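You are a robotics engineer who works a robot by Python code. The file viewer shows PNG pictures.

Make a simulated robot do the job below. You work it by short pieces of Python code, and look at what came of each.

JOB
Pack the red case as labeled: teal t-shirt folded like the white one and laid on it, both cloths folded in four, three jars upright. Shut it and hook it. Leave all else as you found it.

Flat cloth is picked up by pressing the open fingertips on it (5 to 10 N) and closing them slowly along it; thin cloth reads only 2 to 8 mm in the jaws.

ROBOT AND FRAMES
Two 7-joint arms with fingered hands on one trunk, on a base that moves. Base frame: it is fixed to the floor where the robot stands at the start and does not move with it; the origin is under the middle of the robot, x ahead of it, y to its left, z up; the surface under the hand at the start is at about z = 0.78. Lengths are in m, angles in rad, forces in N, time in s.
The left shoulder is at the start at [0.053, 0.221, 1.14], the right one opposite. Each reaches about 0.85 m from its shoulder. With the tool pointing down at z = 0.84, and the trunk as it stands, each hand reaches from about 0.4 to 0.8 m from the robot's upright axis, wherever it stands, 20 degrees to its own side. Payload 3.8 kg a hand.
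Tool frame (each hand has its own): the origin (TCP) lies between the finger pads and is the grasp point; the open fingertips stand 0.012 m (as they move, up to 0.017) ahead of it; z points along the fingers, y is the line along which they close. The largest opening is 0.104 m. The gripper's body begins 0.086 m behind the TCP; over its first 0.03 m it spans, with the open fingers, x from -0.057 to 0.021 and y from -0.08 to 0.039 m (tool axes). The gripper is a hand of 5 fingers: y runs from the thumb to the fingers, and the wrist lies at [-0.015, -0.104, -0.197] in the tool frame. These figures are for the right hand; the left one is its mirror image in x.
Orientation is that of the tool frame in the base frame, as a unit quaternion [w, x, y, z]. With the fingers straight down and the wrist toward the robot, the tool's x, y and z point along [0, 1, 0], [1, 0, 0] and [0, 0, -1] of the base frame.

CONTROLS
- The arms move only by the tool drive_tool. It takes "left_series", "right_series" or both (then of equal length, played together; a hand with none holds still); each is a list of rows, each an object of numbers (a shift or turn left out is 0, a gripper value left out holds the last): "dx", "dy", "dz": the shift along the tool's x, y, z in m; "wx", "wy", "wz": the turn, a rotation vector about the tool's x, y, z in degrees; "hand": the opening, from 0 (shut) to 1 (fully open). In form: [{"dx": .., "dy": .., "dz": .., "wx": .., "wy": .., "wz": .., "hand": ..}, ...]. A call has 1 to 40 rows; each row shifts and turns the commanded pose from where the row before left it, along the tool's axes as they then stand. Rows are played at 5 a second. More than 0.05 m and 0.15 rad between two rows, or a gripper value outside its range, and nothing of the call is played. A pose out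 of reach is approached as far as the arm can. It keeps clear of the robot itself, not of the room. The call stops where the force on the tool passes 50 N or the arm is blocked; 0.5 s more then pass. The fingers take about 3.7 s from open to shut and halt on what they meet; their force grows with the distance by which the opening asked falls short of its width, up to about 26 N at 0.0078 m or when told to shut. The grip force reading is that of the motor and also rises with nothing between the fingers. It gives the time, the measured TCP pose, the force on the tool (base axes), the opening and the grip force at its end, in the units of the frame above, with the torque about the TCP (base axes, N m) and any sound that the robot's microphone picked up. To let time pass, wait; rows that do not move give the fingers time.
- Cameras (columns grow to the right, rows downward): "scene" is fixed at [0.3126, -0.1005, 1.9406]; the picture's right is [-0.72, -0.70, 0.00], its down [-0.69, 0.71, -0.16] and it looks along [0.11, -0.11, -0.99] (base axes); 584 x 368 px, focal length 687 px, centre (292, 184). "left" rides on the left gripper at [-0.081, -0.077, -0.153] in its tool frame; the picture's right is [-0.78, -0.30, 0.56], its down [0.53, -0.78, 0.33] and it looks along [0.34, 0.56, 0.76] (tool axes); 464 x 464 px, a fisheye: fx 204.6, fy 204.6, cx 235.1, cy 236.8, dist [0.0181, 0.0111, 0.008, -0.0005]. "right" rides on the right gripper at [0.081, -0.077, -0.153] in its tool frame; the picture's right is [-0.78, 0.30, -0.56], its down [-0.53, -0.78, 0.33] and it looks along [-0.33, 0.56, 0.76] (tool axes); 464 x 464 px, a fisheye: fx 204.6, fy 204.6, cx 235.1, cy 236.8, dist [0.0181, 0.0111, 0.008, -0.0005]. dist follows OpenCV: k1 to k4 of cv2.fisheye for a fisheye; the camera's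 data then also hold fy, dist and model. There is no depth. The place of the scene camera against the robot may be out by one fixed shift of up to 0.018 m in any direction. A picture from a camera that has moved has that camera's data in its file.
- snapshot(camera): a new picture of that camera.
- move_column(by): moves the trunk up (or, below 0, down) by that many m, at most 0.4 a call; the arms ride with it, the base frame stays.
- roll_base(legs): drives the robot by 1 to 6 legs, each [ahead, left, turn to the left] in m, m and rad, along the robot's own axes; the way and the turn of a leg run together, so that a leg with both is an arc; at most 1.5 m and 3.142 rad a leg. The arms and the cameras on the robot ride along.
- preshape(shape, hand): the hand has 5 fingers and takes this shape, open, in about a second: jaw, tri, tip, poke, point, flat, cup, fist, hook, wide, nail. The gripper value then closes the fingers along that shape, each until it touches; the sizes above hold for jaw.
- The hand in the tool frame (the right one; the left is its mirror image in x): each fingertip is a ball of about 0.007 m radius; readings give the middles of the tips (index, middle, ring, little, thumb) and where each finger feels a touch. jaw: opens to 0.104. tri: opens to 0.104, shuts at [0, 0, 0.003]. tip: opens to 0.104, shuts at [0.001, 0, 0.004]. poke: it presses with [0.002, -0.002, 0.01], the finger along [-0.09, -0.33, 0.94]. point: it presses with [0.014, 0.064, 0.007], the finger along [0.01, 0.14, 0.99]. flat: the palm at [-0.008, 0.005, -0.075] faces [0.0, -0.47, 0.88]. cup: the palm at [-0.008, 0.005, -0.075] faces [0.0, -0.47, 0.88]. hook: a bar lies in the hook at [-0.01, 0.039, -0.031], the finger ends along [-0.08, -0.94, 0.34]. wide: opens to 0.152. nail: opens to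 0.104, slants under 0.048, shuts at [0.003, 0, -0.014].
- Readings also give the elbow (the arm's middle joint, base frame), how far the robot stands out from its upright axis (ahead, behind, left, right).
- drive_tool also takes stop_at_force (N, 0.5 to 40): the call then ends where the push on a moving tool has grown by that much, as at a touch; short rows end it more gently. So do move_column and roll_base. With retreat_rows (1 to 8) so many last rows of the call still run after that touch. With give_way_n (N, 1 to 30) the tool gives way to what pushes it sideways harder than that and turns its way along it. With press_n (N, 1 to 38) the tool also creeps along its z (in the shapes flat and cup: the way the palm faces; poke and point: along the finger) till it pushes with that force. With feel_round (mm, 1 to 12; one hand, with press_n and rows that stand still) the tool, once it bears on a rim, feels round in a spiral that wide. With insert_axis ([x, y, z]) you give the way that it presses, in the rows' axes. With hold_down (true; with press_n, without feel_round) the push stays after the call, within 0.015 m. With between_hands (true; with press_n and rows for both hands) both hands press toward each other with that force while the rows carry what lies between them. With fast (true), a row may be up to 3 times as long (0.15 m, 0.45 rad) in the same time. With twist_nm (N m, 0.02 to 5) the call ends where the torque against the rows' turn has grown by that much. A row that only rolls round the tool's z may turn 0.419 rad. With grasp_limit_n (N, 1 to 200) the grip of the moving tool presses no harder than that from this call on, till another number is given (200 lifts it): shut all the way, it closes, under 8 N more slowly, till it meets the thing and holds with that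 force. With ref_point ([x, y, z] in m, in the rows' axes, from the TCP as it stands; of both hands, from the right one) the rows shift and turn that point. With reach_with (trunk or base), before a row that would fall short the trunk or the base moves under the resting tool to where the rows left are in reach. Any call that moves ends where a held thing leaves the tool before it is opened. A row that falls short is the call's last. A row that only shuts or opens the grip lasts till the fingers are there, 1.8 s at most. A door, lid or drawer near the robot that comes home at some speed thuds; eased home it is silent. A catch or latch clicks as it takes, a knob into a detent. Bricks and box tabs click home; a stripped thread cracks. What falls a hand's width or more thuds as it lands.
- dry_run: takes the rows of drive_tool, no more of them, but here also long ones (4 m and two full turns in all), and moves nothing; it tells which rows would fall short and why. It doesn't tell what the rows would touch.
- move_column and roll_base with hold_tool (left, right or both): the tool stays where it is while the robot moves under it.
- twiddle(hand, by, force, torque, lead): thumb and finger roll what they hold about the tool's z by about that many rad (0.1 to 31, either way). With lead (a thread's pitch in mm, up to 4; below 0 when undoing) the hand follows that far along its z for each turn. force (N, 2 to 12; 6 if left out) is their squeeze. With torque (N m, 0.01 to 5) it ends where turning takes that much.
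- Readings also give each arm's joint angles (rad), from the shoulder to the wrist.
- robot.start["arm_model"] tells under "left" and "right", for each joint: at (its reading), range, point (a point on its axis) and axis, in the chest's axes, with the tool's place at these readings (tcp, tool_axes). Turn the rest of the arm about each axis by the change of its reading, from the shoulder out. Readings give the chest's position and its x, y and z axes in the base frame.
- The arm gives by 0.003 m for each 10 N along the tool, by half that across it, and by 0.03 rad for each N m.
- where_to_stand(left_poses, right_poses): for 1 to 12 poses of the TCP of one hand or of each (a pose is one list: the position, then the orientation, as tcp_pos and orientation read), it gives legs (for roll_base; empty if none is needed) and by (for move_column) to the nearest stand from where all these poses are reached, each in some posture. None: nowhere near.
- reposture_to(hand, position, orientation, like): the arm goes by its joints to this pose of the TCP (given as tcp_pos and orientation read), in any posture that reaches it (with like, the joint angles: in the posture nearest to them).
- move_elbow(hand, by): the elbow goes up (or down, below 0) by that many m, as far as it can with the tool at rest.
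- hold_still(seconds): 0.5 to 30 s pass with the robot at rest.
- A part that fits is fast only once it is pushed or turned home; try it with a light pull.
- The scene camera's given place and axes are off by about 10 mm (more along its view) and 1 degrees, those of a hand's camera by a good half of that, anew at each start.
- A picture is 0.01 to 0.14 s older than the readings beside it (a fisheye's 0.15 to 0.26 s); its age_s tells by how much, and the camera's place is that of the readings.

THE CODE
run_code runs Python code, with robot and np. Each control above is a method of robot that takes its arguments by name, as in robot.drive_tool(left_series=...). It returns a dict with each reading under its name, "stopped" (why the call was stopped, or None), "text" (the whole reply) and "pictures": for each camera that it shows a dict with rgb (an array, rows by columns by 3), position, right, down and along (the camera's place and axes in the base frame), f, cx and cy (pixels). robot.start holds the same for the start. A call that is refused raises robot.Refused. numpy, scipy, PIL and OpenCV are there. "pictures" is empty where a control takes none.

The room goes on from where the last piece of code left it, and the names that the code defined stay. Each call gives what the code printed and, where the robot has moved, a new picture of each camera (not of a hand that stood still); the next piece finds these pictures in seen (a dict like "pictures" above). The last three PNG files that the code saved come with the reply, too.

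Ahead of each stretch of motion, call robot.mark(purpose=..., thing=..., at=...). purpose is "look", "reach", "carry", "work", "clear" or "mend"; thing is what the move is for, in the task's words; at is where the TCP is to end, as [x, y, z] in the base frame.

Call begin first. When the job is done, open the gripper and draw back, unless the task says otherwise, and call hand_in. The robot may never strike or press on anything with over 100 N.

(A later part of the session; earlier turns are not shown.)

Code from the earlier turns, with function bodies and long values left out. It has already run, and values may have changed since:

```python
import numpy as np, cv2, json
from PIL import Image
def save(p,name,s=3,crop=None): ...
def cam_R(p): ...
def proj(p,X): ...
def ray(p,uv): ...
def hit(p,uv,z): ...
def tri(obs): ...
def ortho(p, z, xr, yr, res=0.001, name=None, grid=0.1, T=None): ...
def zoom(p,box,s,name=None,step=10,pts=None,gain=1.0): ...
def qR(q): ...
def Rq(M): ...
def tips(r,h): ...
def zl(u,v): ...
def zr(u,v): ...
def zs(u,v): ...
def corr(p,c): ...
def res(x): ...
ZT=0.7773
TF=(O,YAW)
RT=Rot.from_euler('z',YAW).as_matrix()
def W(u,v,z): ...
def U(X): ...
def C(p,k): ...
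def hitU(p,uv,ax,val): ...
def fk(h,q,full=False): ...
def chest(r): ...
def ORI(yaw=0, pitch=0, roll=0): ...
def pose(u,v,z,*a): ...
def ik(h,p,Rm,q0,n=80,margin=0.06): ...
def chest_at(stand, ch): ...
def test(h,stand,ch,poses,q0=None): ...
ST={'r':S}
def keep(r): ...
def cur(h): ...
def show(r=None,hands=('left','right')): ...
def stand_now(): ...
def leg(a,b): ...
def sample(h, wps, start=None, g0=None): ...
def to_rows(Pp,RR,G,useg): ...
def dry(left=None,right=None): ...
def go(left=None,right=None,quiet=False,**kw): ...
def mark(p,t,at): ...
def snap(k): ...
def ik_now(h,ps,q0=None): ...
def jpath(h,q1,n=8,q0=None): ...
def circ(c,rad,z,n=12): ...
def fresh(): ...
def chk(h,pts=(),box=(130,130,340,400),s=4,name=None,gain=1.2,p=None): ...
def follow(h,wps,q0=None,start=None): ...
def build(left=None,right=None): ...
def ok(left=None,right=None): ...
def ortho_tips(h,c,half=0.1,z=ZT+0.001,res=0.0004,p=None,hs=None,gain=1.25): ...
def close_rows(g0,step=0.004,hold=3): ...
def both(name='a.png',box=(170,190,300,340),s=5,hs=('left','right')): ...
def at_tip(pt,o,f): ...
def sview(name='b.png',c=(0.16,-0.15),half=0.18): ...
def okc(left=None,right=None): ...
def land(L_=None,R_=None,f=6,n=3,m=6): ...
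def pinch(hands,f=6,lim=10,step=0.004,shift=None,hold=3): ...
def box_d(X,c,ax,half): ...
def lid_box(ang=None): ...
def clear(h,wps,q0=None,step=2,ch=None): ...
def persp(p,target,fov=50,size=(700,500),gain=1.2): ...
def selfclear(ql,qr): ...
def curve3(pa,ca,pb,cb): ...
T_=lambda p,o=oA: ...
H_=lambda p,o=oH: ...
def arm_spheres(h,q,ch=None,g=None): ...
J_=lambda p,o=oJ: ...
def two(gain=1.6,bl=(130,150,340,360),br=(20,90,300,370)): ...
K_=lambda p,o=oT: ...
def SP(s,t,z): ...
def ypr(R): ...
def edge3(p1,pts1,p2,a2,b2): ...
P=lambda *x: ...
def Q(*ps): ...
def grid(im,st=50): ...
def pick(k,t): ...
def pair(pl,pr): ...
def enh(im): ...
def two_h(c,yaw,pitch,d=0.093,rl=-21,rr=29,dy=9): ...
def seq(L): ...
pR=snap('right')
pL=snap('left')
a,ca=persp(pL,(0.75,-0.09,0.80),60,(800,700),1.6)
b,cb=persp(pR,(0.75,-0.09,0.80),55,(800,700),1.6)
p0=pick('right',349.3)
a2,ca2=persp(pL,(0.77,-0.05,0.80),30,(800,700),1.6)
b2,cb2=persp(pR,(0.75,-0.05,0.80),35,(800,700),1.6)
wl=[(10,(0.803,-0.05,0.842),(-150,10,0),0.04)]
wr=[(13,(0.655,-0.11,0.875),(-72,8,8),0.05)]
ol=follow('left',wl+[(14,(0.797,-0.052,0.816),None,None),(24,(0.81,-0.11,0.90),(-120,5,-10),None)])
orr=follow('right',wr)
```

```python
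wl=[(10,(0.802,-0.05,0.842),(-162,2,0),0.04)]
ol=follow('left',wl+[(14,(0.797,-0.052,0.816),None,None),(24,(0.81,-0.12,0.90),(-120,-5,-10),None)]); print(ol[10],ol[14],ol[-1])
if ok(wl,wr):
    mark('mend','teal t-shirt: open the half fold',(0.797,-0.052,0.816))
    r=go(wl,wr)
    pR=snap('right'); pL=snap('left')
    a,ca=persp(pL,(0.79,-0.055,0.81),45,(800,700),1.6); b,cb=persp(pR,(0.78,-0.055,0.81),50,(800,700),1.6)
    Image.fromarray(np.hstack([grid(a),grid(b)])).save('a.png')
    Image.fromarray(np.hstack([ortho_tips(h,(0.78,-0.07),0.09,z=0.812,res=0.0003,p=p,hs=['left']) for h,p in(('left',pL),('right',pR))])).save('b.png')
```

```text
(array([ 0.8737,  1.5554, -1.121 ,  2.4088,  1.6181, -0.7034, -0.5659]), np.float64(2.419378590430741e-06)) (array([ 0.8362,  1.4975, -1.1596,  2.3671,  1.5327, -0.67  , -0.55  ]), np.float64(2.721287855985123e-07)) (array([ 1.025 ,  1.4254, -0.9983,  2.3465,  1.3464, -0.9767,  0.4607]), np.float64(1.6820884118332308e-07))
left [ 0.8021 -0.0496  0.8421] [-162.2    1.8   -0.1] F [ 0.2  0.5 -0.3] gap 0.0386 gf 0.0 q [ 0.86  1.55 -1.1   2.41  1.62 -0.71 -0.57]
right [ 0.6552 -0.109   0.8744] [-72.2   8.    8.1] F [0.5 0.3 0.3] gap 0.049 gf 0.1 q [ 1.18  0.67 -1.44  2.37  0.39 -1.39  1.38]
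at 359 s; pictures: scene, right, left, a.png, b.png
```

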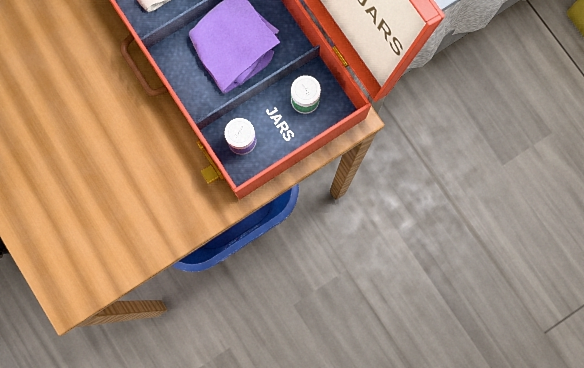

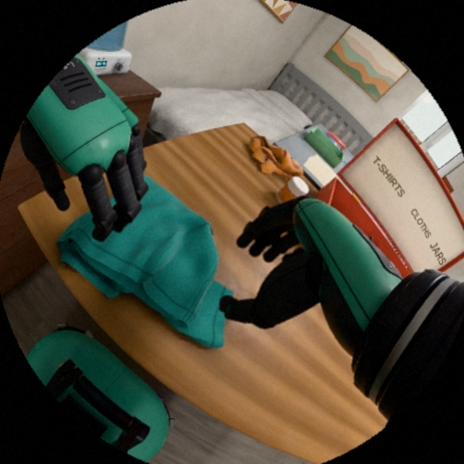

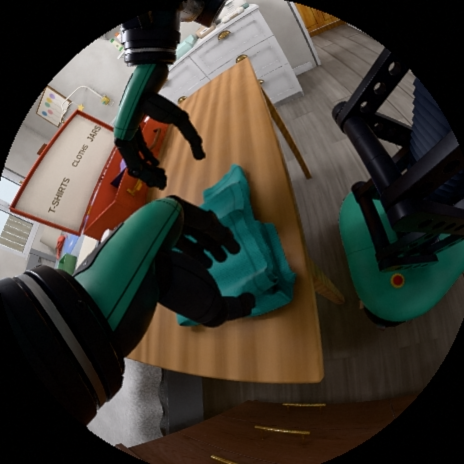

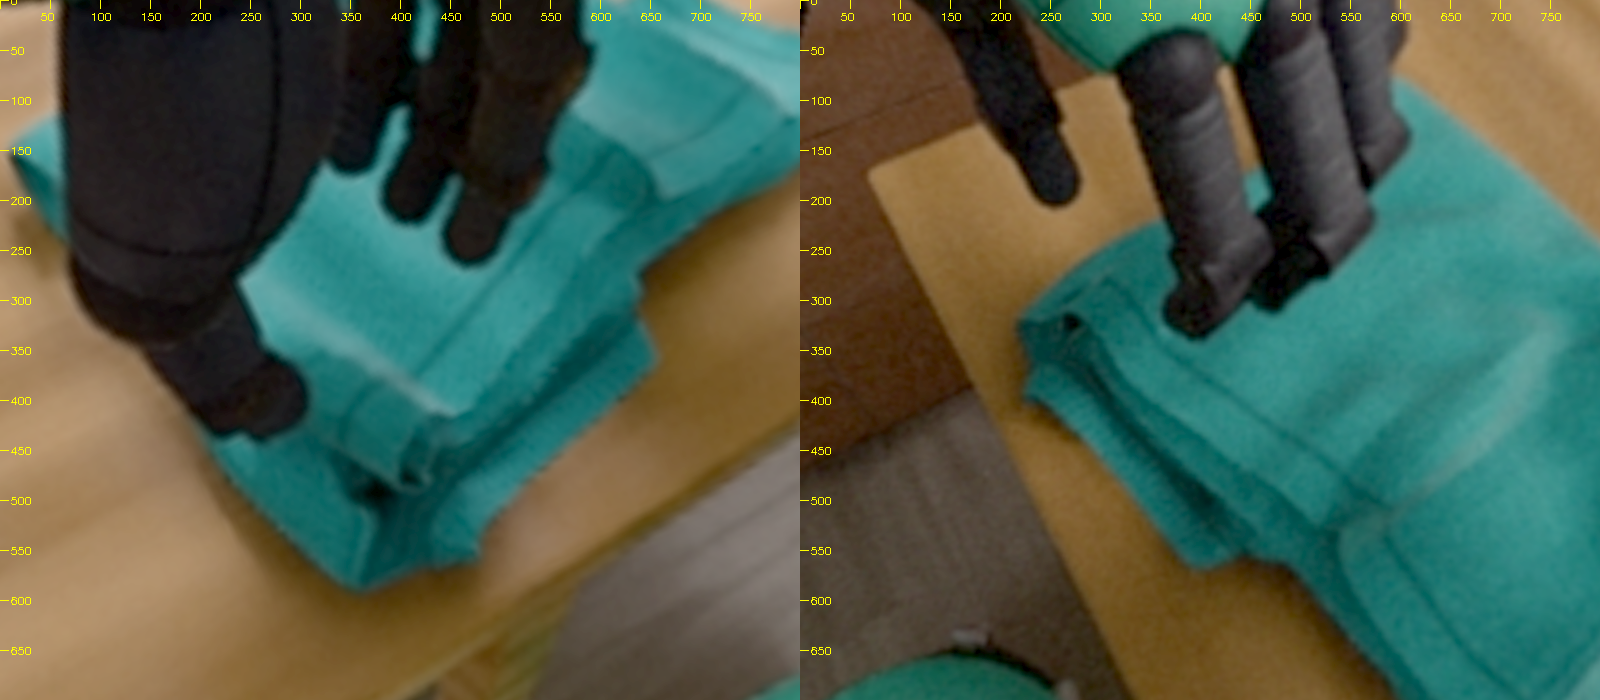

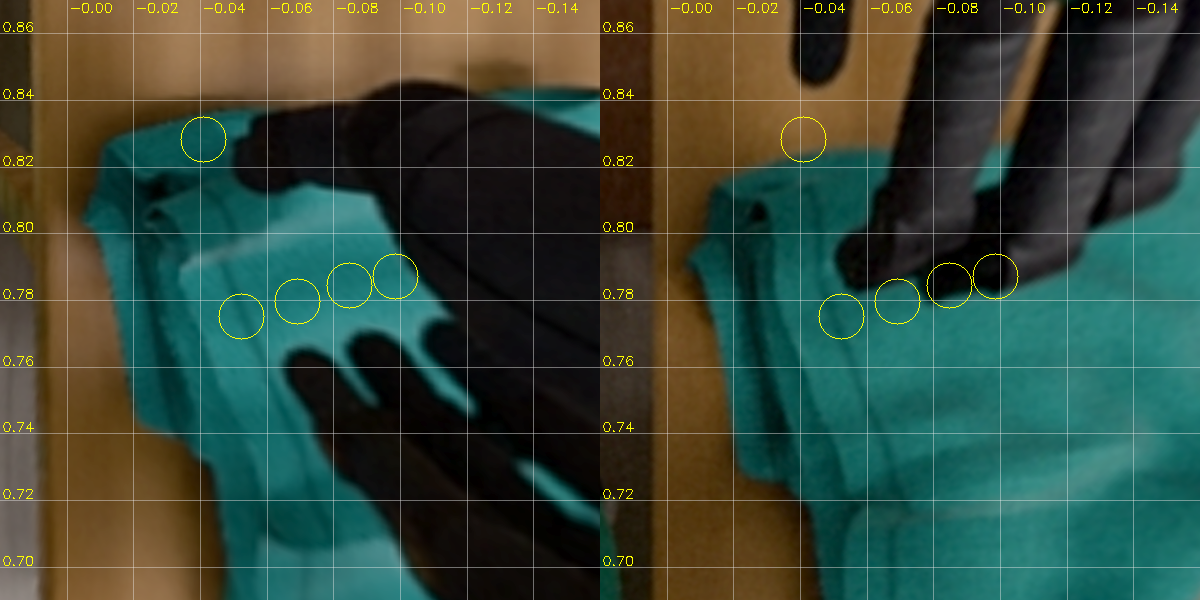

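```python
fresh()
r=go([(4,(0.798,-0.049,0.812),None,0.038),(11,(0.796,-0.049,0.812),None,0.0),(13,None,None,0.0)],None,grasp_limit_n=8)
print(r['left_fingertips'])
r=go([(6,(0.80,-0.062,0.862),(-140,0,-6),None)],None)
pR=snap('right'); pL=snap('left')
a,ca=persp(pL,(0.77,-0.06,0.82),65,(800,700),1.6); b,cb=persp(pR,(0.74,-0.06,0.82),75,(800,700),1.6)
Image.fromarray(np.hstack([grid(a),grid(b)])).save('a.png')
```

```text
left [ 0.7957 -0.0497  0.8124] [-162.2    1.8   -0.1] F [ 0.1  0.3 -0.6] gap 0.0073 gf 7.9 q [ 0.81  1.49 -1.14  2.37  1.52 -0.67 -0.55]
[[-0.0053, 0.008, 0.0027], [0.0108, 0.0088, 0.0033], [0.0278, 0.0049, 0.0015], [0.0423, 0.0074, -0.0132], [0.0004, -0.0055, 0.0011]]
left [ 0.7996 -0.0622  0.8622] [-139.7    0.4   -5.9] F [ 0.5  0.6 -0.9] gap 0.0062 gf 7.9 q [ 0.87  1.58 -1.06  2.47  1.38 -0.7   0.05]
at 365 s; pictures: scene, left, a.png
```

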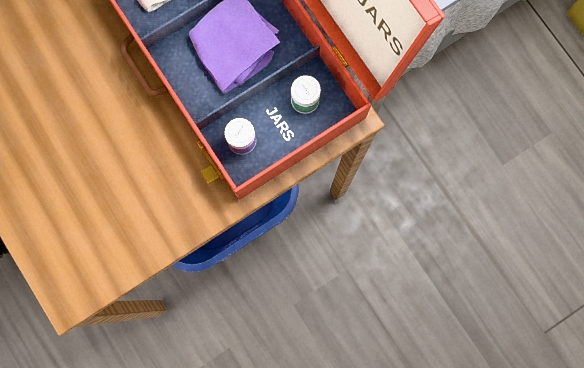

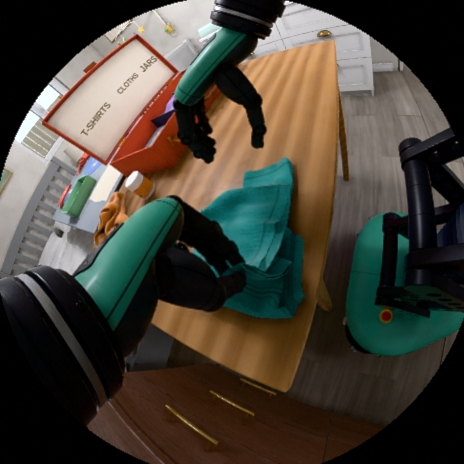

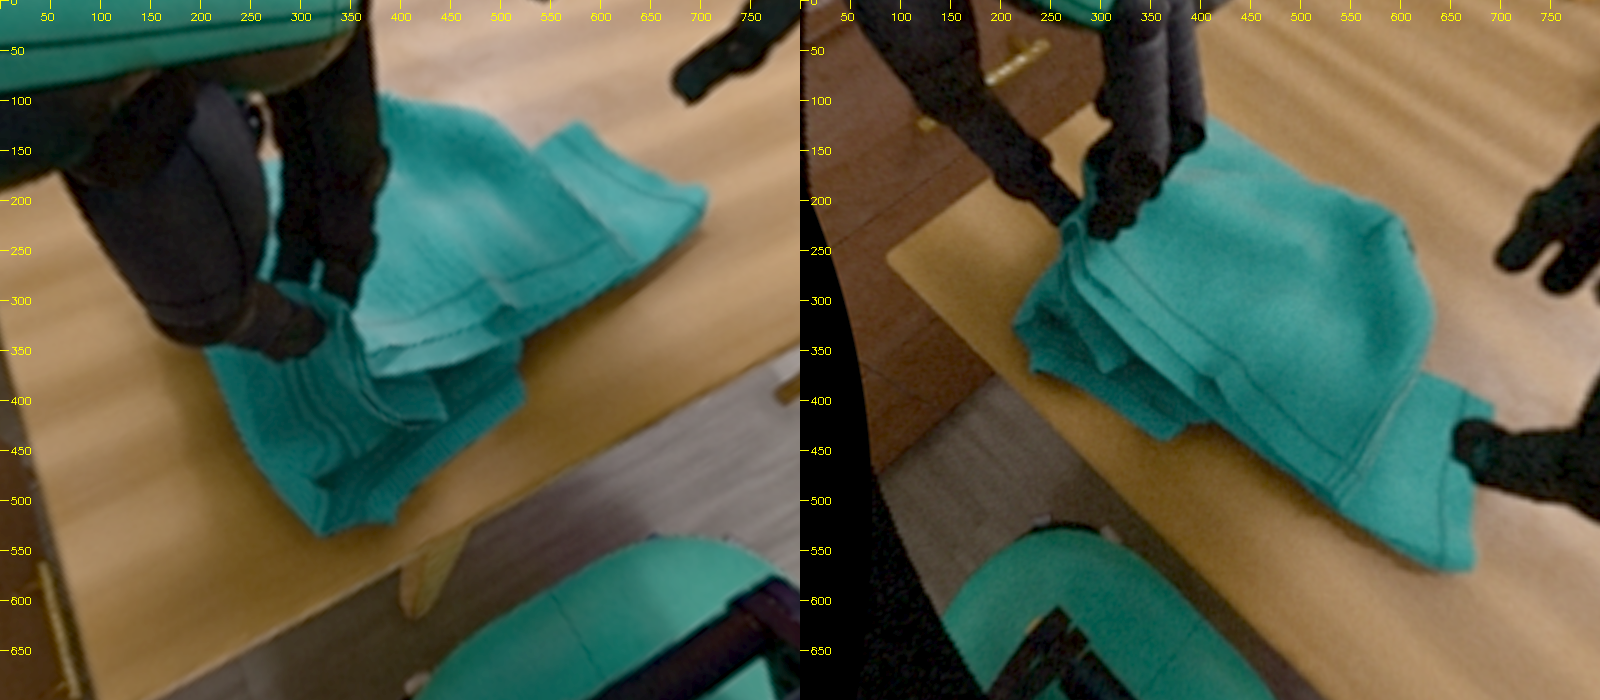

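```python
fresh()
wl=[(7,(0.815,-0.125,0.908),(-110,-5,-14),None)]
if ok(wl,None):
    r=go(wl,None)
    pR=snap('right'); pL=snap('left')
    a,ca=persp(pL,(0.74,-0.10,0.83),65,(800,700),1.6); b,cb=persp(pR,(0.74,-0.10,0.83),75,(800,700),1.6)
    Image.fromarray(np.hstack([grid(a),grid(b)])).save('a.png')
```

```text
left [ 0.8156 -0.1254  0.9077] [-110.3   -5.   -14. ] F [ 0.5  0.6 -1. ] gap 0.0062 gf 8.1 q [ 0.97  1.47 -0.94  2.36  1.33 -0.95  0.65]
at 367 s; pictures: scene, left, a.png
```

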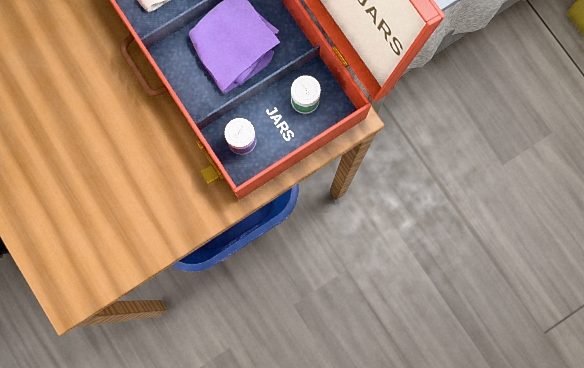

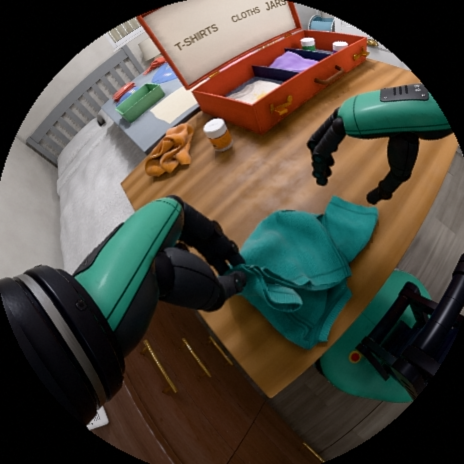

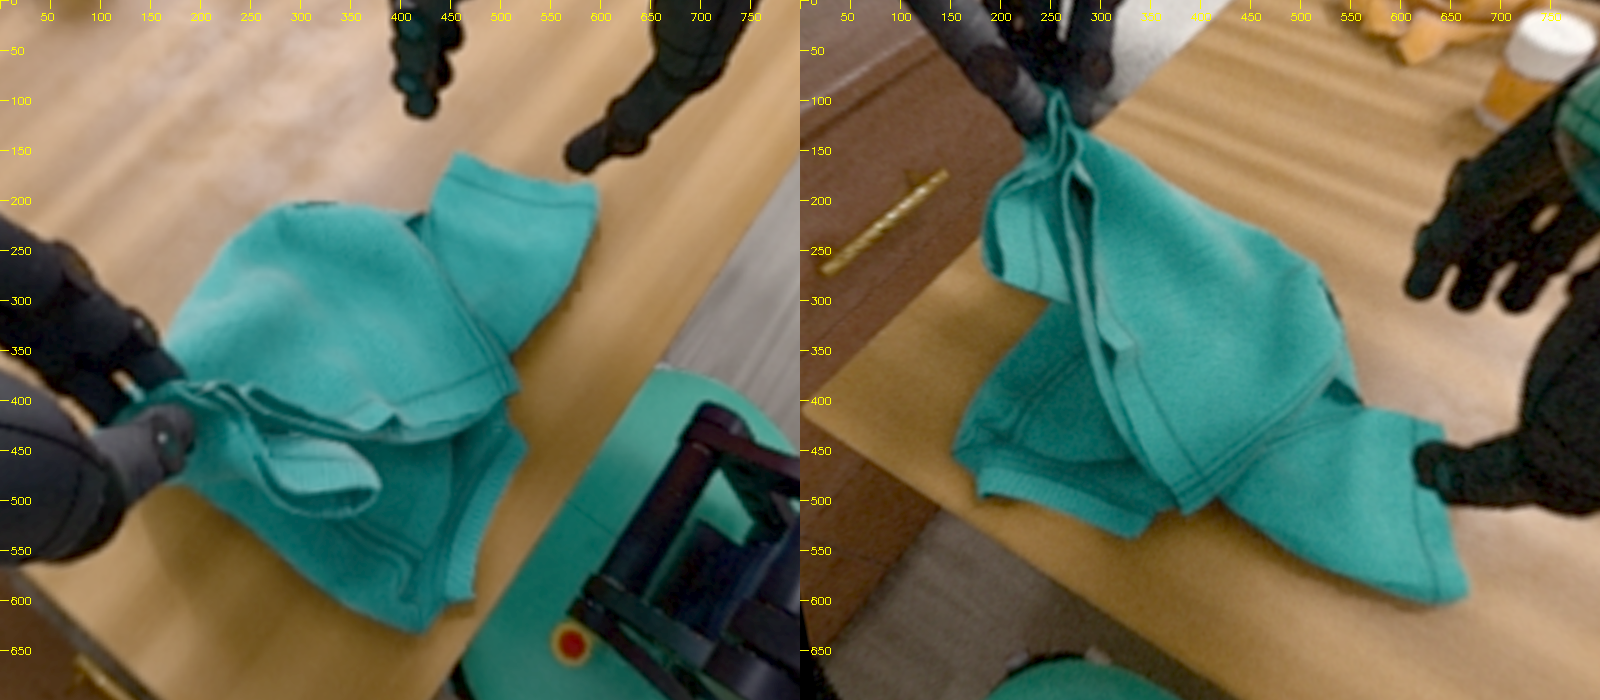

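```python
fresh()
for nm,p1,p2 in [('corner',(518,392),(385,512)),('kink',(392,416),(330,348)),('side',(410,222),(537,378)),('far fold',(300,203),(527,285)),('flap tip',(378,490),(192,268)),('cuff a',(455,155),(640,428)),('cuff b',(598,188),(667,595))]:
    X,e=tri([(ca,p1),(cb,p2)]); print(nm,U(X).round(3),e)
print(edge3(cb,[(385,512),(360,485),(335,455),(312,410),(295,350)],ca,(505,405),(400,442)).round(3))
for t in tips(ST['r'],'left'): print(U(t).round(3),proj(cb,t).round(0))
o=(-72,24,12); ft=(0,-0.033,0.003)
for th in[(0.722,-0.05,0.80),(0.722,-0.083,0.80)]:
    c=at_tip(th,o,ft); Rm=RT.T@ORI(*o); print('tcp',c.round(3),'index',(c+Rm@[0.006,0.032,0.004]).round(3),'ring',(c+Rm@[-0.028,0.033,0.0]).round(3))
wr=[(6,tuple(at_tip((0.715,-0.035,0.825),o,ft)),o,None),(9,tuple(at_tip((0.72,-0.05,0.80),o,ft)),o,None),(13,tuple(at_tip((0.722,-0.083,0.80),o,ft)),o,None)]
print(ok(None,wr)); ql=np.array(ST['r']['left_joint angles']); print(min(selfclear(ql,q) for q,e in follow('right',wr)))
```

```text
corner [ 0.715 -0.048  0.793] [[3.6, 6.7], [6.5, -5.0]]
kink [ 0.765 -0.084  0.835] [[0.5, 1.2], [1.0, -0.6]]
side [ 0.681 -0.138  0.801] [[2.5, 8.9], [7.7, -5.3]]
far fold [ 0.707 -0.187  0.803] [[2.2, 8.1], [6.3, -4.5]]
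flap tip [ 0.794 -0.064  0.893] [[5.1, 10.3], [9.0, -5.1]]
cuff a [ 0.625 -0.151  0.78 ] [[2.0, 9.3], [8.8, -5.4]]
cuff b [ 0.596 -0.078  0.784] [[1.8, 7.2], [8.1, -4.8]]
[[ 0.707 -0.032  0.857]
 [ 0.709 -0.025  0.902]
 [ 0.711 -0.022  0.926]
 [ 0.719 -0.027  0.928]
 [ 0.748 -0.052  0.892]]
[ 0.808 -0.132  0.905] [283. 105.]
[ 0.822 -0.137  0.901] [262.  96.]
[ 0.839 -0.139  0.899] [232.  85.]
[ 0.855 -0.148  0.91 ] [209.  37.]
[ 0.818 -0.12   0.906] [241. 110.]
tcp [ 0.73  -0.078  0.816] index [ 0.746 -0.104  0.827] ring [ 0.714 -0.117  0.824]
tcp [ 0.73  -0.111  0.816] index [ 0.746 -0.137  0.827] ring [ 0.714 -0.15   0.824]
True
(np.float64(0.051), 'finger', 'finger')
at 367 s; pictures: scene
```

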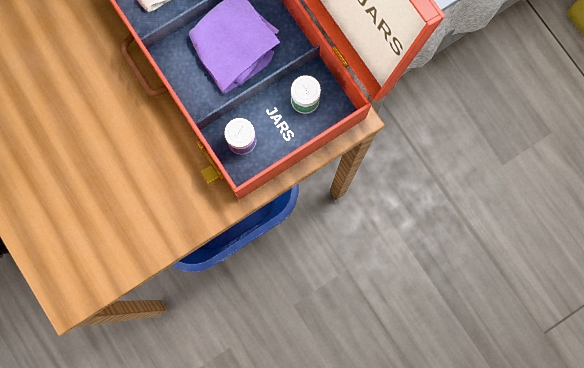

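```python
o=(-75,26,12); ft=(0,-0.030,0.003)
T_=lambda *x: tuple(at_tip(x,o,ft))
wr=[(7,T_(0.735,-0.035,0.84),o,0.044),(11,T_(0.762,-0.052,0.804),o,None),(15,T_(0.758,-0.088,0.801),o,None),(18,T_(0.740,-0.082,0.802),o,None),(22,T_(0.738,-0.088,0.828),o,None)]
orr=follow('right',wr); m=min(selfclear(ql,q) for q,e in orr); print(m)
Rm=RT.T@ORI(*o)
for w in wr: print(np.round(w[1],3),'index',(np.array(w[1])+Rm@[0.006,0.029,0.004]).round(3))
if m[0]>0.015 and ok(None,wr):
    mark('mend','teal t-shirt: take the far end of the hem',wr[-1][1])
    r=go(None,wr)
    pR=snap('right'); pL=snap('left')
    a,ca=persp(pL,(0.74,-0.09,0.83),50,(800,700),1.6); b,cb=persp(pR,(0.74,-0.09,0.83),65,(800,700),1.6)
    Image.fromarray(np.hstack([grid(a),grid(b)])).save('a.png')
```

```text
(np.float64(0.019), 'finger', 'finger')
[ 0.741 -0.06   0.856] index [ 0.755 -0.085  0.866]
[ 0.768 -0.077  0.82 ] index [ 0.782 -0.102  0.83 ]
[ 0.764 -0.113  0.817] index [ 0.778 -0.138  0.827]
[ 0.746 -0.107  0.818] index [ 0.76  -0.132  0.828]
[ 0.744 -0.113  0.844] index [ 0.758 -0.138  0.854]
right [ 0.7437 -0.1129  0.8439] [-75.2  25.9  12.3] F [0.7 0.6 0.4] gap 0.0442 gf 0.1 q [ 1.07  0.41 -1.66  2.17 -0.21 -1.38  1.62]
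at 372 s; pictures: scene, right, a.png
```

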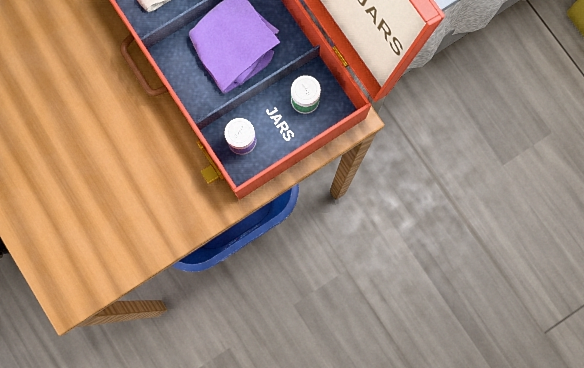

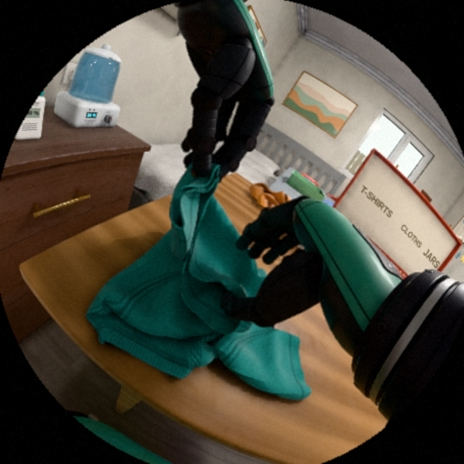

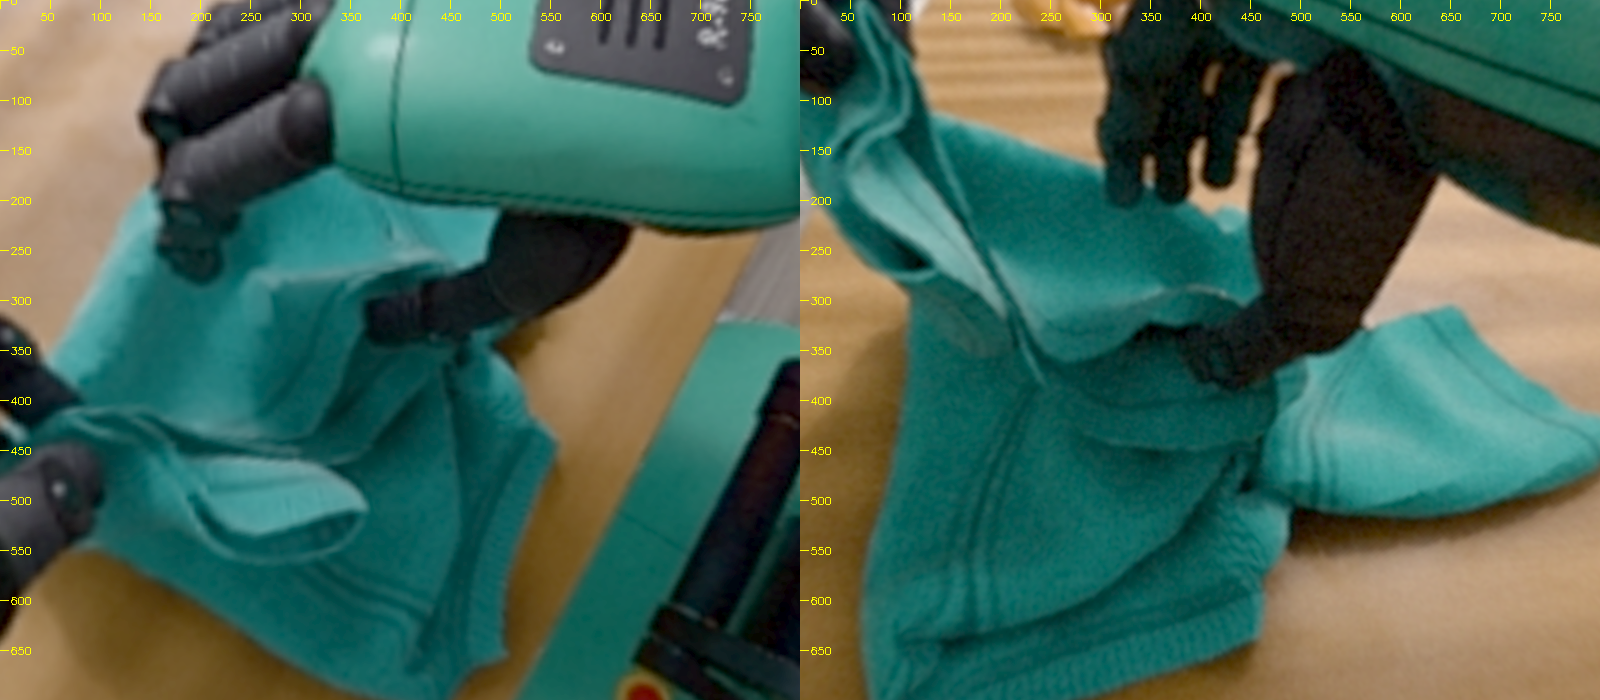

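```python
fresh()
for nm,p1,p2 in [('edge mid',(305,435),(250,358)),('edge thumb',(360,320),(335,330)),('edge top',(400,278),(390,290)),('lower',(365,460),(290,440)),('thumb',(385,320),(350,345))]:
    X,e=tri([(ca,p1),(cb,p2)]); print(nm,U(X).round(3),e)
for t in tips(ST['r'],'right'): print(U(t).round(3),proj(ca,t).round(0),proj(cb,t).round(0))
```

```text
edge mid [ 0.78  -0.1    0.824] [[-2.7, 13.5], [12.7, -6.1]]
edge thumb [ 0.749 -0.101  0.835] [[-7.5, 32.0], [29.2, -16.3]]
edge top [ 0.735 -0.096  0.851] [[-8.8, 26.0], [25.4, -12.9]]
lower [ 0.773 -0.084  0.803] [[-1.4, 6.5], [6.4, -3.1]]
thumb [ 0.745 -0.095  0.835] [[-7.7, 32.0], [29.9, -16.7]]
[ 0.756 -0.137  0.854] [225. 288.] [329. 191.]
[ 0.742 -0.143  0.851] [239. 241.] [374. 186.]
[ 0.726 -0.148  0.852] [256. 189.] [421. 174.]
[ 0.707 -0.151  0.86 ] [280. 120.] [478. 142.]
[ 0.738 -0.087  0.828] [412. 351.] [409. 362.]
at 372 s; pictures: none, as the robot has not moved
```

```python
o2=(-77,22,12)
p1=tuple(at_tip((0.739,-0.096,0.815),o2,(0,-0.029,0.003))); p2=tuple(at_tip((0.740,-0.112,0.818),o2,(0,-0.029,0.003))); p3=tuple(at_tip((0.741,-0.116,0.826),o2,(0,-0.008,0.003)))
r=go(None,[(3,p1,o2,0.043),(6,p2,o2,0.043),(15,p3,o2,0.0),(17,None,None,0.0)],grasp_limit_n=7)
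print(r['right_fingertips'])
pR=snap('right'); pL=snap('left')
a,ca=persp(pL,(0.74,-0.10,0.83),50,(800,700),1.6); b,cb=persp(pR,(0.74,-0.10,0.83),65,(800,700),1.8)
Image.fromarray(np.hstack([grid(a),grid(b)])).save('a.png')
```

```text
right [ 0.742 -0.123  0.832] [-77.1  22.3  11.9] F [0.6 0.6 0.4] gap 0.0 gf 6.5 q [ 1.07  0.39 -1.64  2.12 -0.14 -1.38  1.62]
[[0.0069, 0.0023, 0.004], [-0.0108, 0.0037, 0.0042], [-0.0265, -0.0001, 0.0008], [-0.0417, 0.0016, -0.0124], [-0.0002, -0.0101, 0.0044]]
at 378 s; pictures: scene, right, a.png
```

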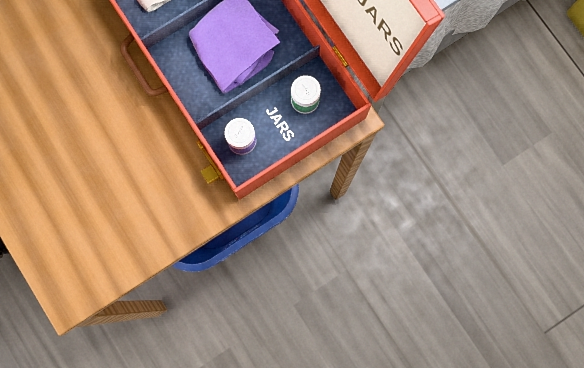

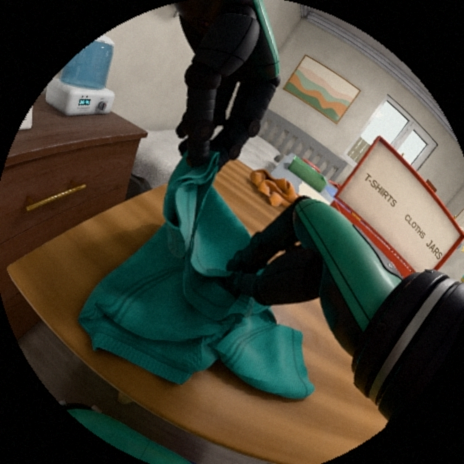

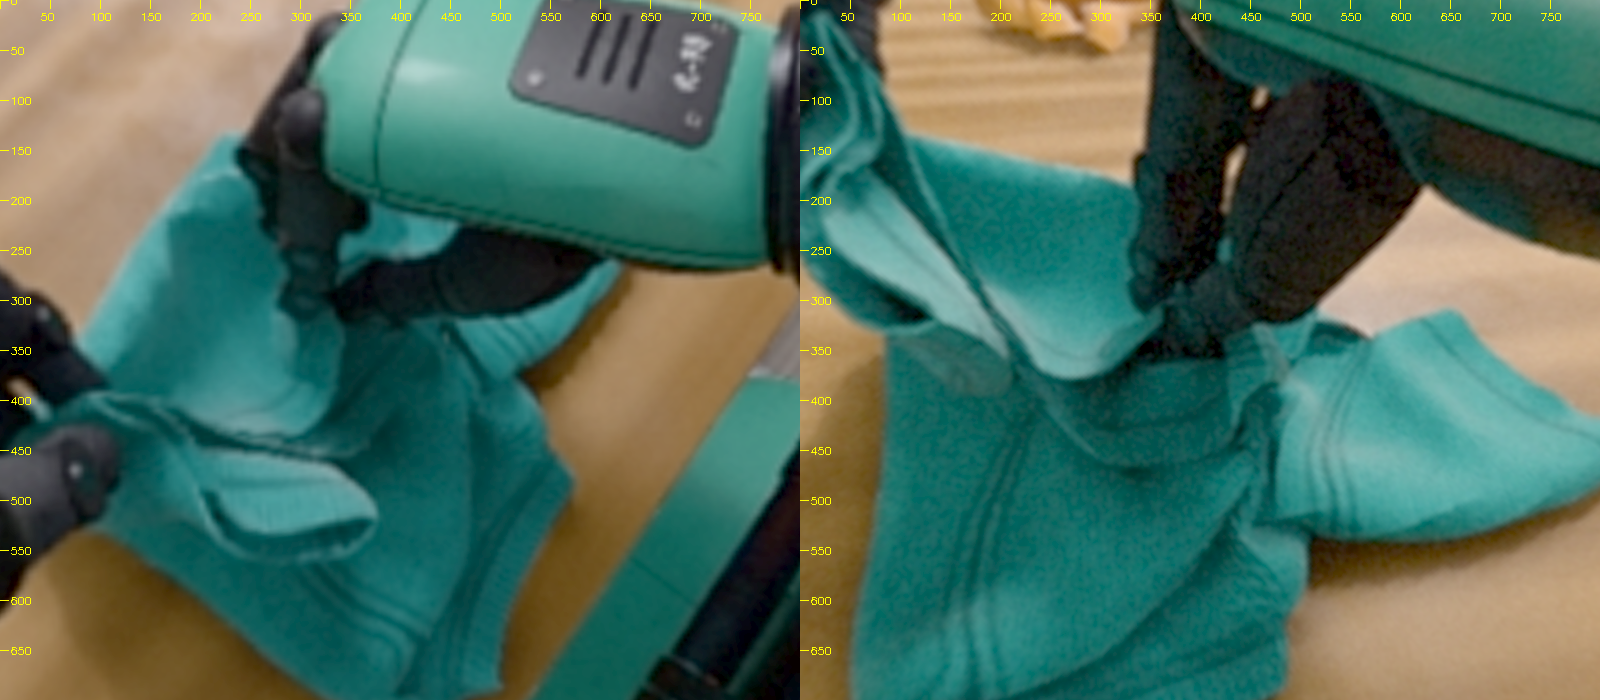

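```python
fresh()
wl=[(5,(0.826,-0.15,0.915),(-98,-6,-17),None),(10,(0.838,-0.20,0.915),(-90,-10,-20),None)]
wr=[(5,(0.724,-0.155,0.885),(-76,14,15),None),(10,(0.716,-0.215,0.908),(-76,5,16),None)]
wl2=wl+[(14,(0.848,-0.265,0.885),(-86,-16,-18),None),(20,(0.856,-0.315,0.815),(-82,-24,-14),None)]
wr2=wr+[(14,(0.724,-0.285,0.88),(-78,-2,14),None),(20,(0.733,-0.338,0.808),(-80,-6,12),None)]
ol=follow('left',wl2); orr=follow('right',wr2); m=min(selfclear(a[0],b[0]) for a,b in zip(ol,orr)); print(m,ol[-1],orr[-1])
if m[0]>0.02 and ok(wl2,wr2):
    mark('mend','teal t-shirt: open the half fold',wl2[-1][1])
    r=go(wl,wr)
    pR=snap('right'); pL=snap('left')
    a,ca=persp(pL,(0.76,-0.15,0.84),75,(800,700),1.6); b,cb=persp(pR,(0.76,-0.15,0.84),75,(800,700),1.7)
    Image.fromarray(np.hstack([grid(a),grid(b)])).save('a.png')
```

```text
(np.float64(0.014), 'cam', 'cam') (array([ 1.171 ,  0.7739, -1.0523,  1.3301,  1.2039, -1.2787,  0.7131]), np.float64(1.8246320340445427e-07)) (array([ 1.3187,  0.0709, -1.3481,  1.0529,  0.8463, -1.0255,  0.9359]), np.float64(7.209726032005524e-07))
at 378 s; pictures: none, as the robot has not moved
```

```python
wl=[(5,(0.826,-0.15,0.915),(-102,-6,-22),None),(10,(0.838,-0.20,0.915),(-92,-10,-24),None)]
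wr=[(5,(0.724,-0.155,0.885),(-74,16,19),None),(10,(0.716,-0.215,0.908),(-75,7,21),None)]
wl2=wl+[(14,(0.848,-0.265,0.885),(-88,-16,-23),None),(20,(0.856,-0.315,0.815),(-86,-22,-22),None)]
wr2=wr+[(14,(0.724,-0.285,0.88),(-76,0,20),None),(20,(0.733,-0.338,0.81),(-77,-4,19),None)]
ol=follow('left',wl2); orr=follow('right',wr2); cl=[selfclear(a[0],b[0])[0] for a,b in zip(ol,orr)]; print(np.array(cl))
if min(cl)>0.025 and ok(wl2,wr2):
    mark('mend','teal t-shirt: open the half fold',wl2[-1][1])
    r=go(wl,wr)
    pR=snap('right'); pL=snap('left')
    a,ca=persp(pL,(0.76,-0.15,0.84),75,(800,700),1.6); b,cb=persp(pR,(0.76,-0.15,0.84),75,(800,700),1.7)
    Image.fromarray(np.hstack([grid(a),grid(b)])).save('a.png')
```

```text
[0.043 0.044 0.05  0.055 0.061 0.065 0.068 0.072 0.076 0.075 0.074 0.07  0.065 0.06  0.057 0.055 0.053 0.051 0.05  0.049 0.049]
left [ 0.838  -0.1998  0.9153] [-91.6 -10.2 -23.9] F [ 1.   0.7 -1.3] gap 0.0062 gf 7.7 q [ 1.06  1.33 -0.97  2.09  1.37 -1.01  0.87]
right [ 0.7165 -0.2152  0.9076] [-75.    7.   20.9] F [0.5 0.4 0.6] gap 0.0 gf 7.4 q [ 1.31  0.52 -1.36  1.96  0.64 -1.09  1.34]
at 385 s; pictures: scene, right, left, a.png
```

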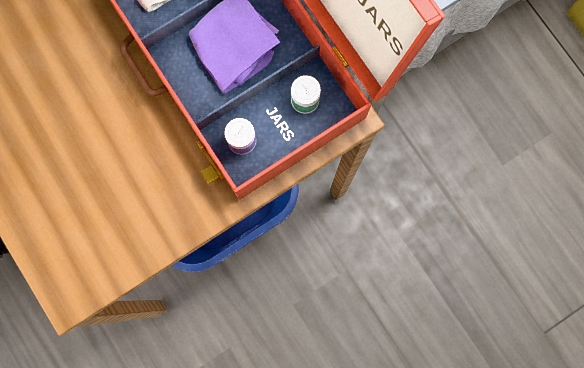

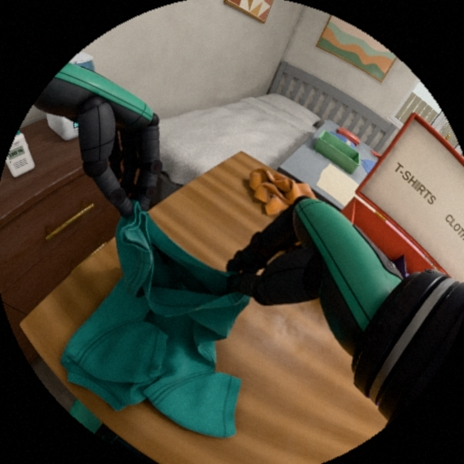

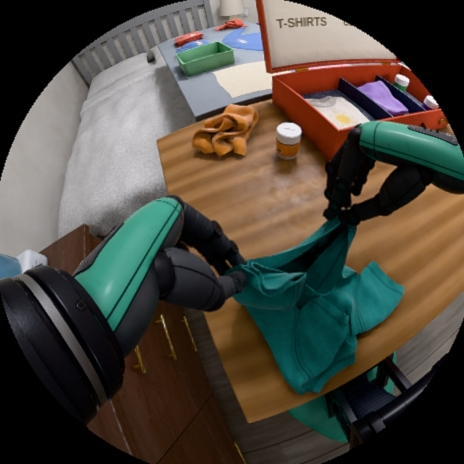

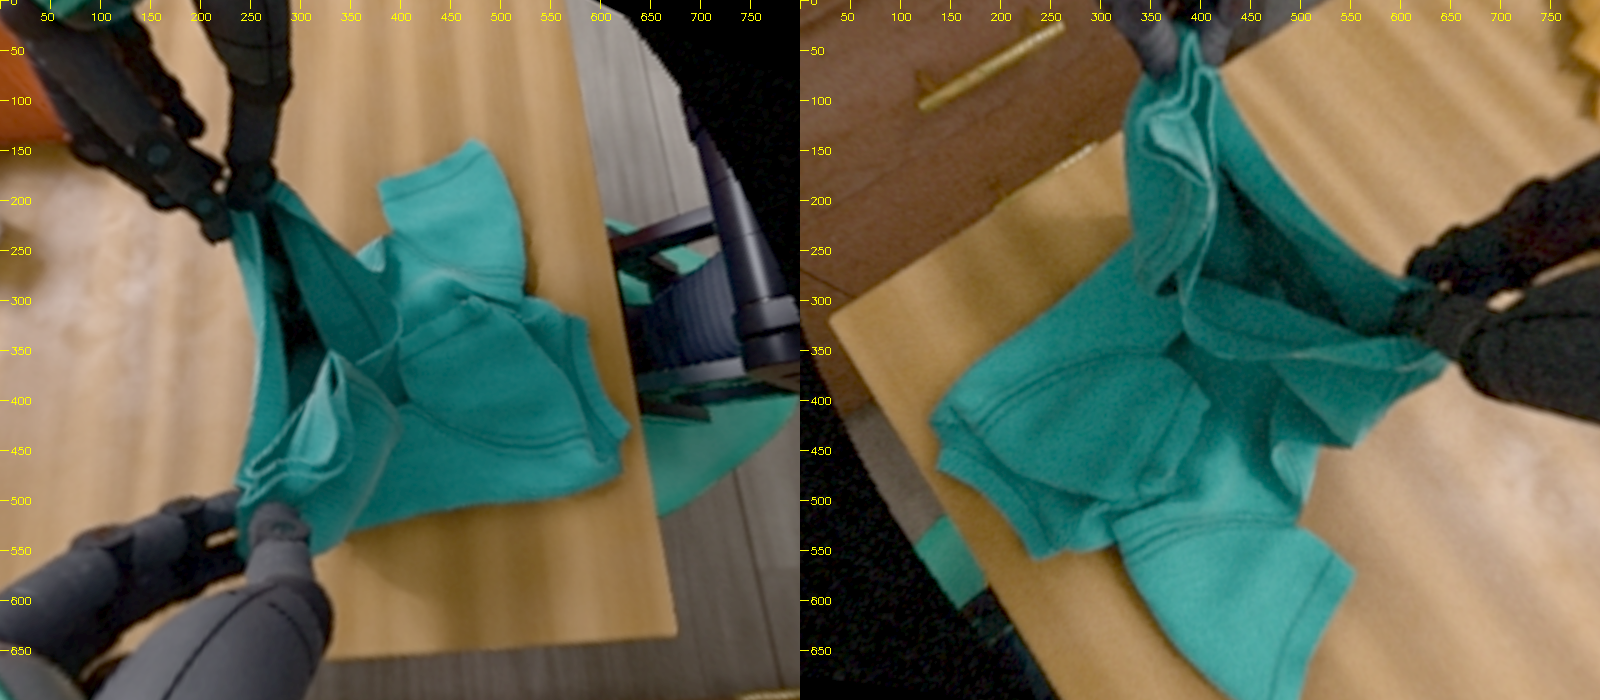

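```python
fresh()
wl=[(4,(0.848,-0.262,0.885),(-88,-16,-23),None),(11,(0.858,-0.317,0.815),(-86,-22,-22),None)]
wr=[(4,(0.722,-0.282,0.88),(-76,0,20),None),(11,(0.728,-0.338,0.812),(-77,-8,17),None)]
if ok(wl,wr):
    r=go(wl,wr)
    pR=snap('right'); pL=snap('left')
    a,ca=persp(pL,(0.77,-0.25,0.79),85,(800,700),1.6); b,cb=persp(pR,(0.77,-0.25,0.79),85,(800,700),1.7)
    Image.fromarray(np.hstack([grid(a),grid(b)])).save('a.png')
    Image.fromarray(np.hstack([ortho(p,ZT+.01,(0.55,0.92),(-0.42,0.02),0.0006,None,0.05,TF) for p in(pL,pR)])).save('b.png')
```

```text
left [ 0.8574 -0.317   0.814 ] [-86.2 -22.2 -22. ] F [ 1.2  0.8 -1.4] gap 0.0062 gf 7.2 q [ 1.14  0.83 -1.04  1.33  1.34 -1.16  0.63]
right [ 0.7285 -0.3371  0.8111] [-76.7  -8.   17.3] F [0.5 0.3 0.5] gap 0.0 gf 6.9 q [ 1.34  0.12 -1.37  1.05  1.02 -0.96  0.84]
at 387 s; pictures: scene, right, left, a.png, b.png
```

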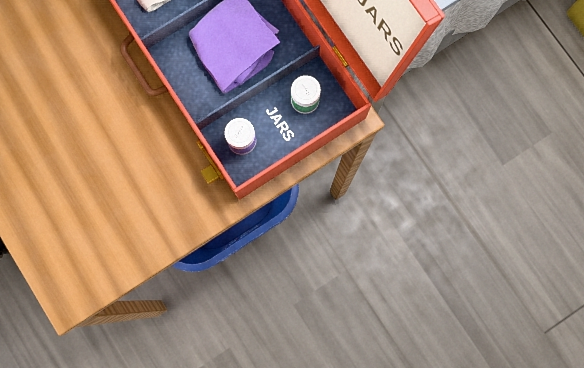

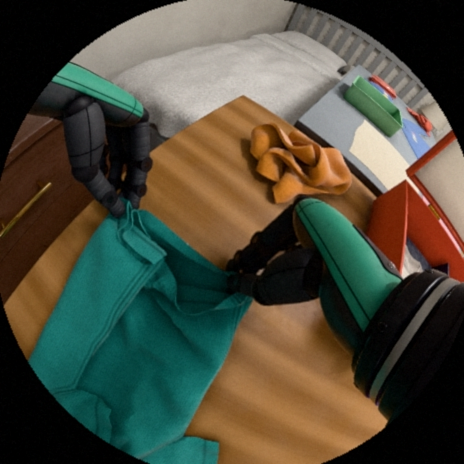

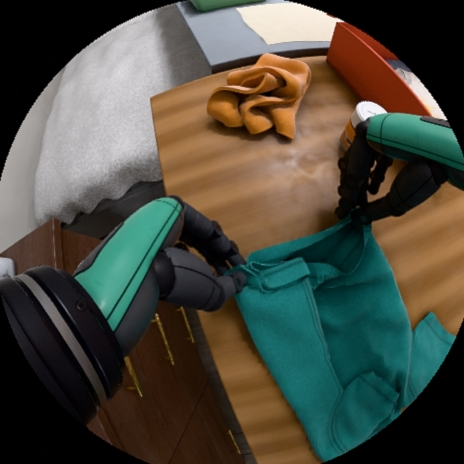

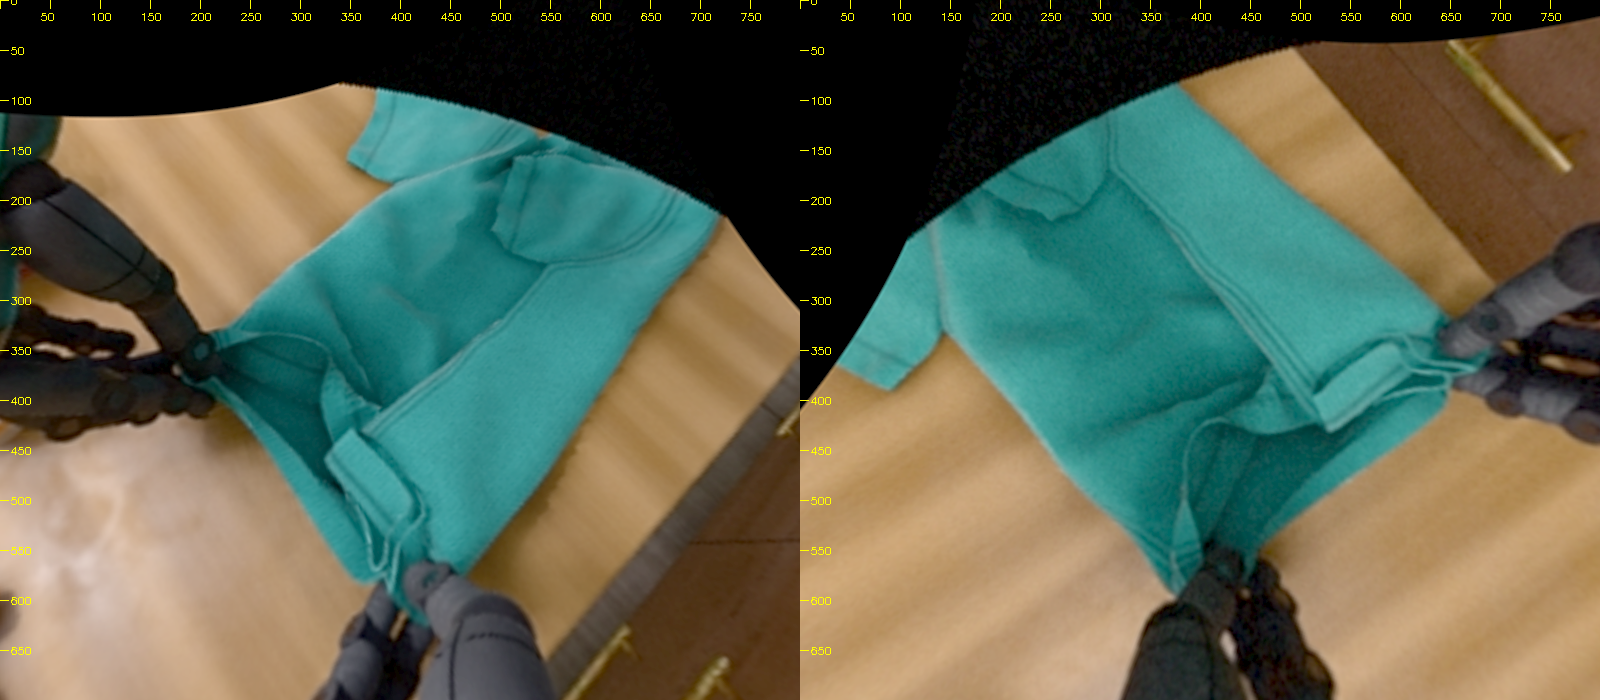

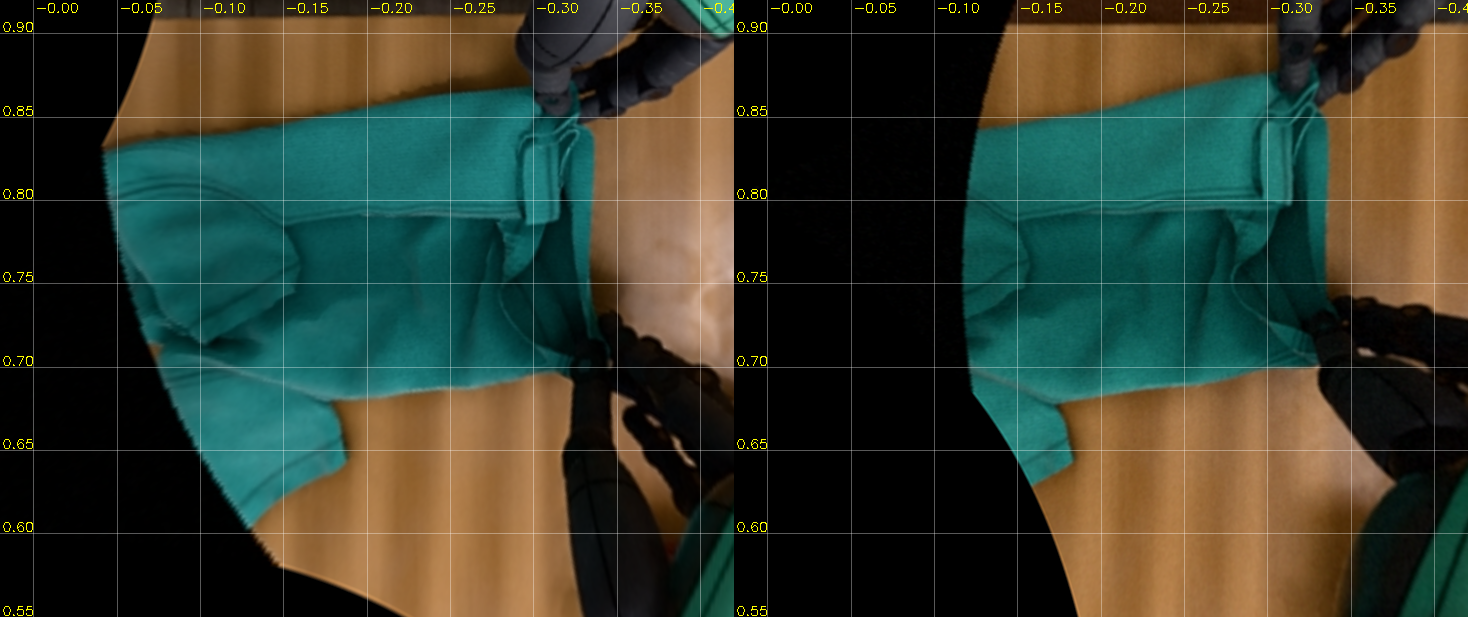

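```python
fresh()
wl=[(4,(0.858,-0.321,0.805),(-88,-26,-16),0.0),(9,(0.858,-0.326,0.806),None,0.026),(13,(0.86,-0.34,0.85),(-95,-18,-14),0.032),(28,(0.80,-0.29,0.875),(-172,-12,0),0.05)]
wr=[(4,(0.712,-0.343,0.803),(-78,-12,12),0.0),(8,(0.712,-0.346,0.803),None,0.02),(13,(0.712,-0.35,0.862),(-72,-6,10),0.03),(31,(0.652,-0.139,0.83),(28,0,0),0.04)]
ol=follow('left',wl); orr=follow('right',wr); cl=[selfclear(ol[min(i,len(ol)-1)][0],orr[i][0])[0] for i in range(len(orr))]; print(min(cl))
X_,r_,n_=arm_spheres('right',orr[8][0],g=0.02); d=np.hypot(X_[:,0]-0.65,X_[:,1]+0.43)-0.026-r_; print('jar',d[X_[:,2]-r_<0.845].min())
if min(cl)>0.025 and ok(wl,wr):
    mark('reach','teal t-shirt sleeve',(0.652,-0.139,0.787))
    r=go(wl,wr)
    pR=snap('right'); pL=snap('left')
    a,ca=persp(pL,(0.76,-0.2,0.79),70,(800,700),1.6); b,cb=persp(pR,(0.70,-0.15,0.79),75,(800,700),1.6)
    Image.fromarray(np.hstack([grid(a),grid(b)])).save('a.png')
    Image.fromarray(np.hstack([ortho(pL,ZT+.006,(0.55,0.92),(-0.42,0.02),0.0006,None,0.05,TF),cv2.resize(ortho_tips('right',(0.67,-0.12),0.12,z=ZT+.003,p=pR),(617,617))])).save('b.png')
```

```text
0.023
jar -0.007253523894805738
at 387 s; pictures: none, as the robot has not moved
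```

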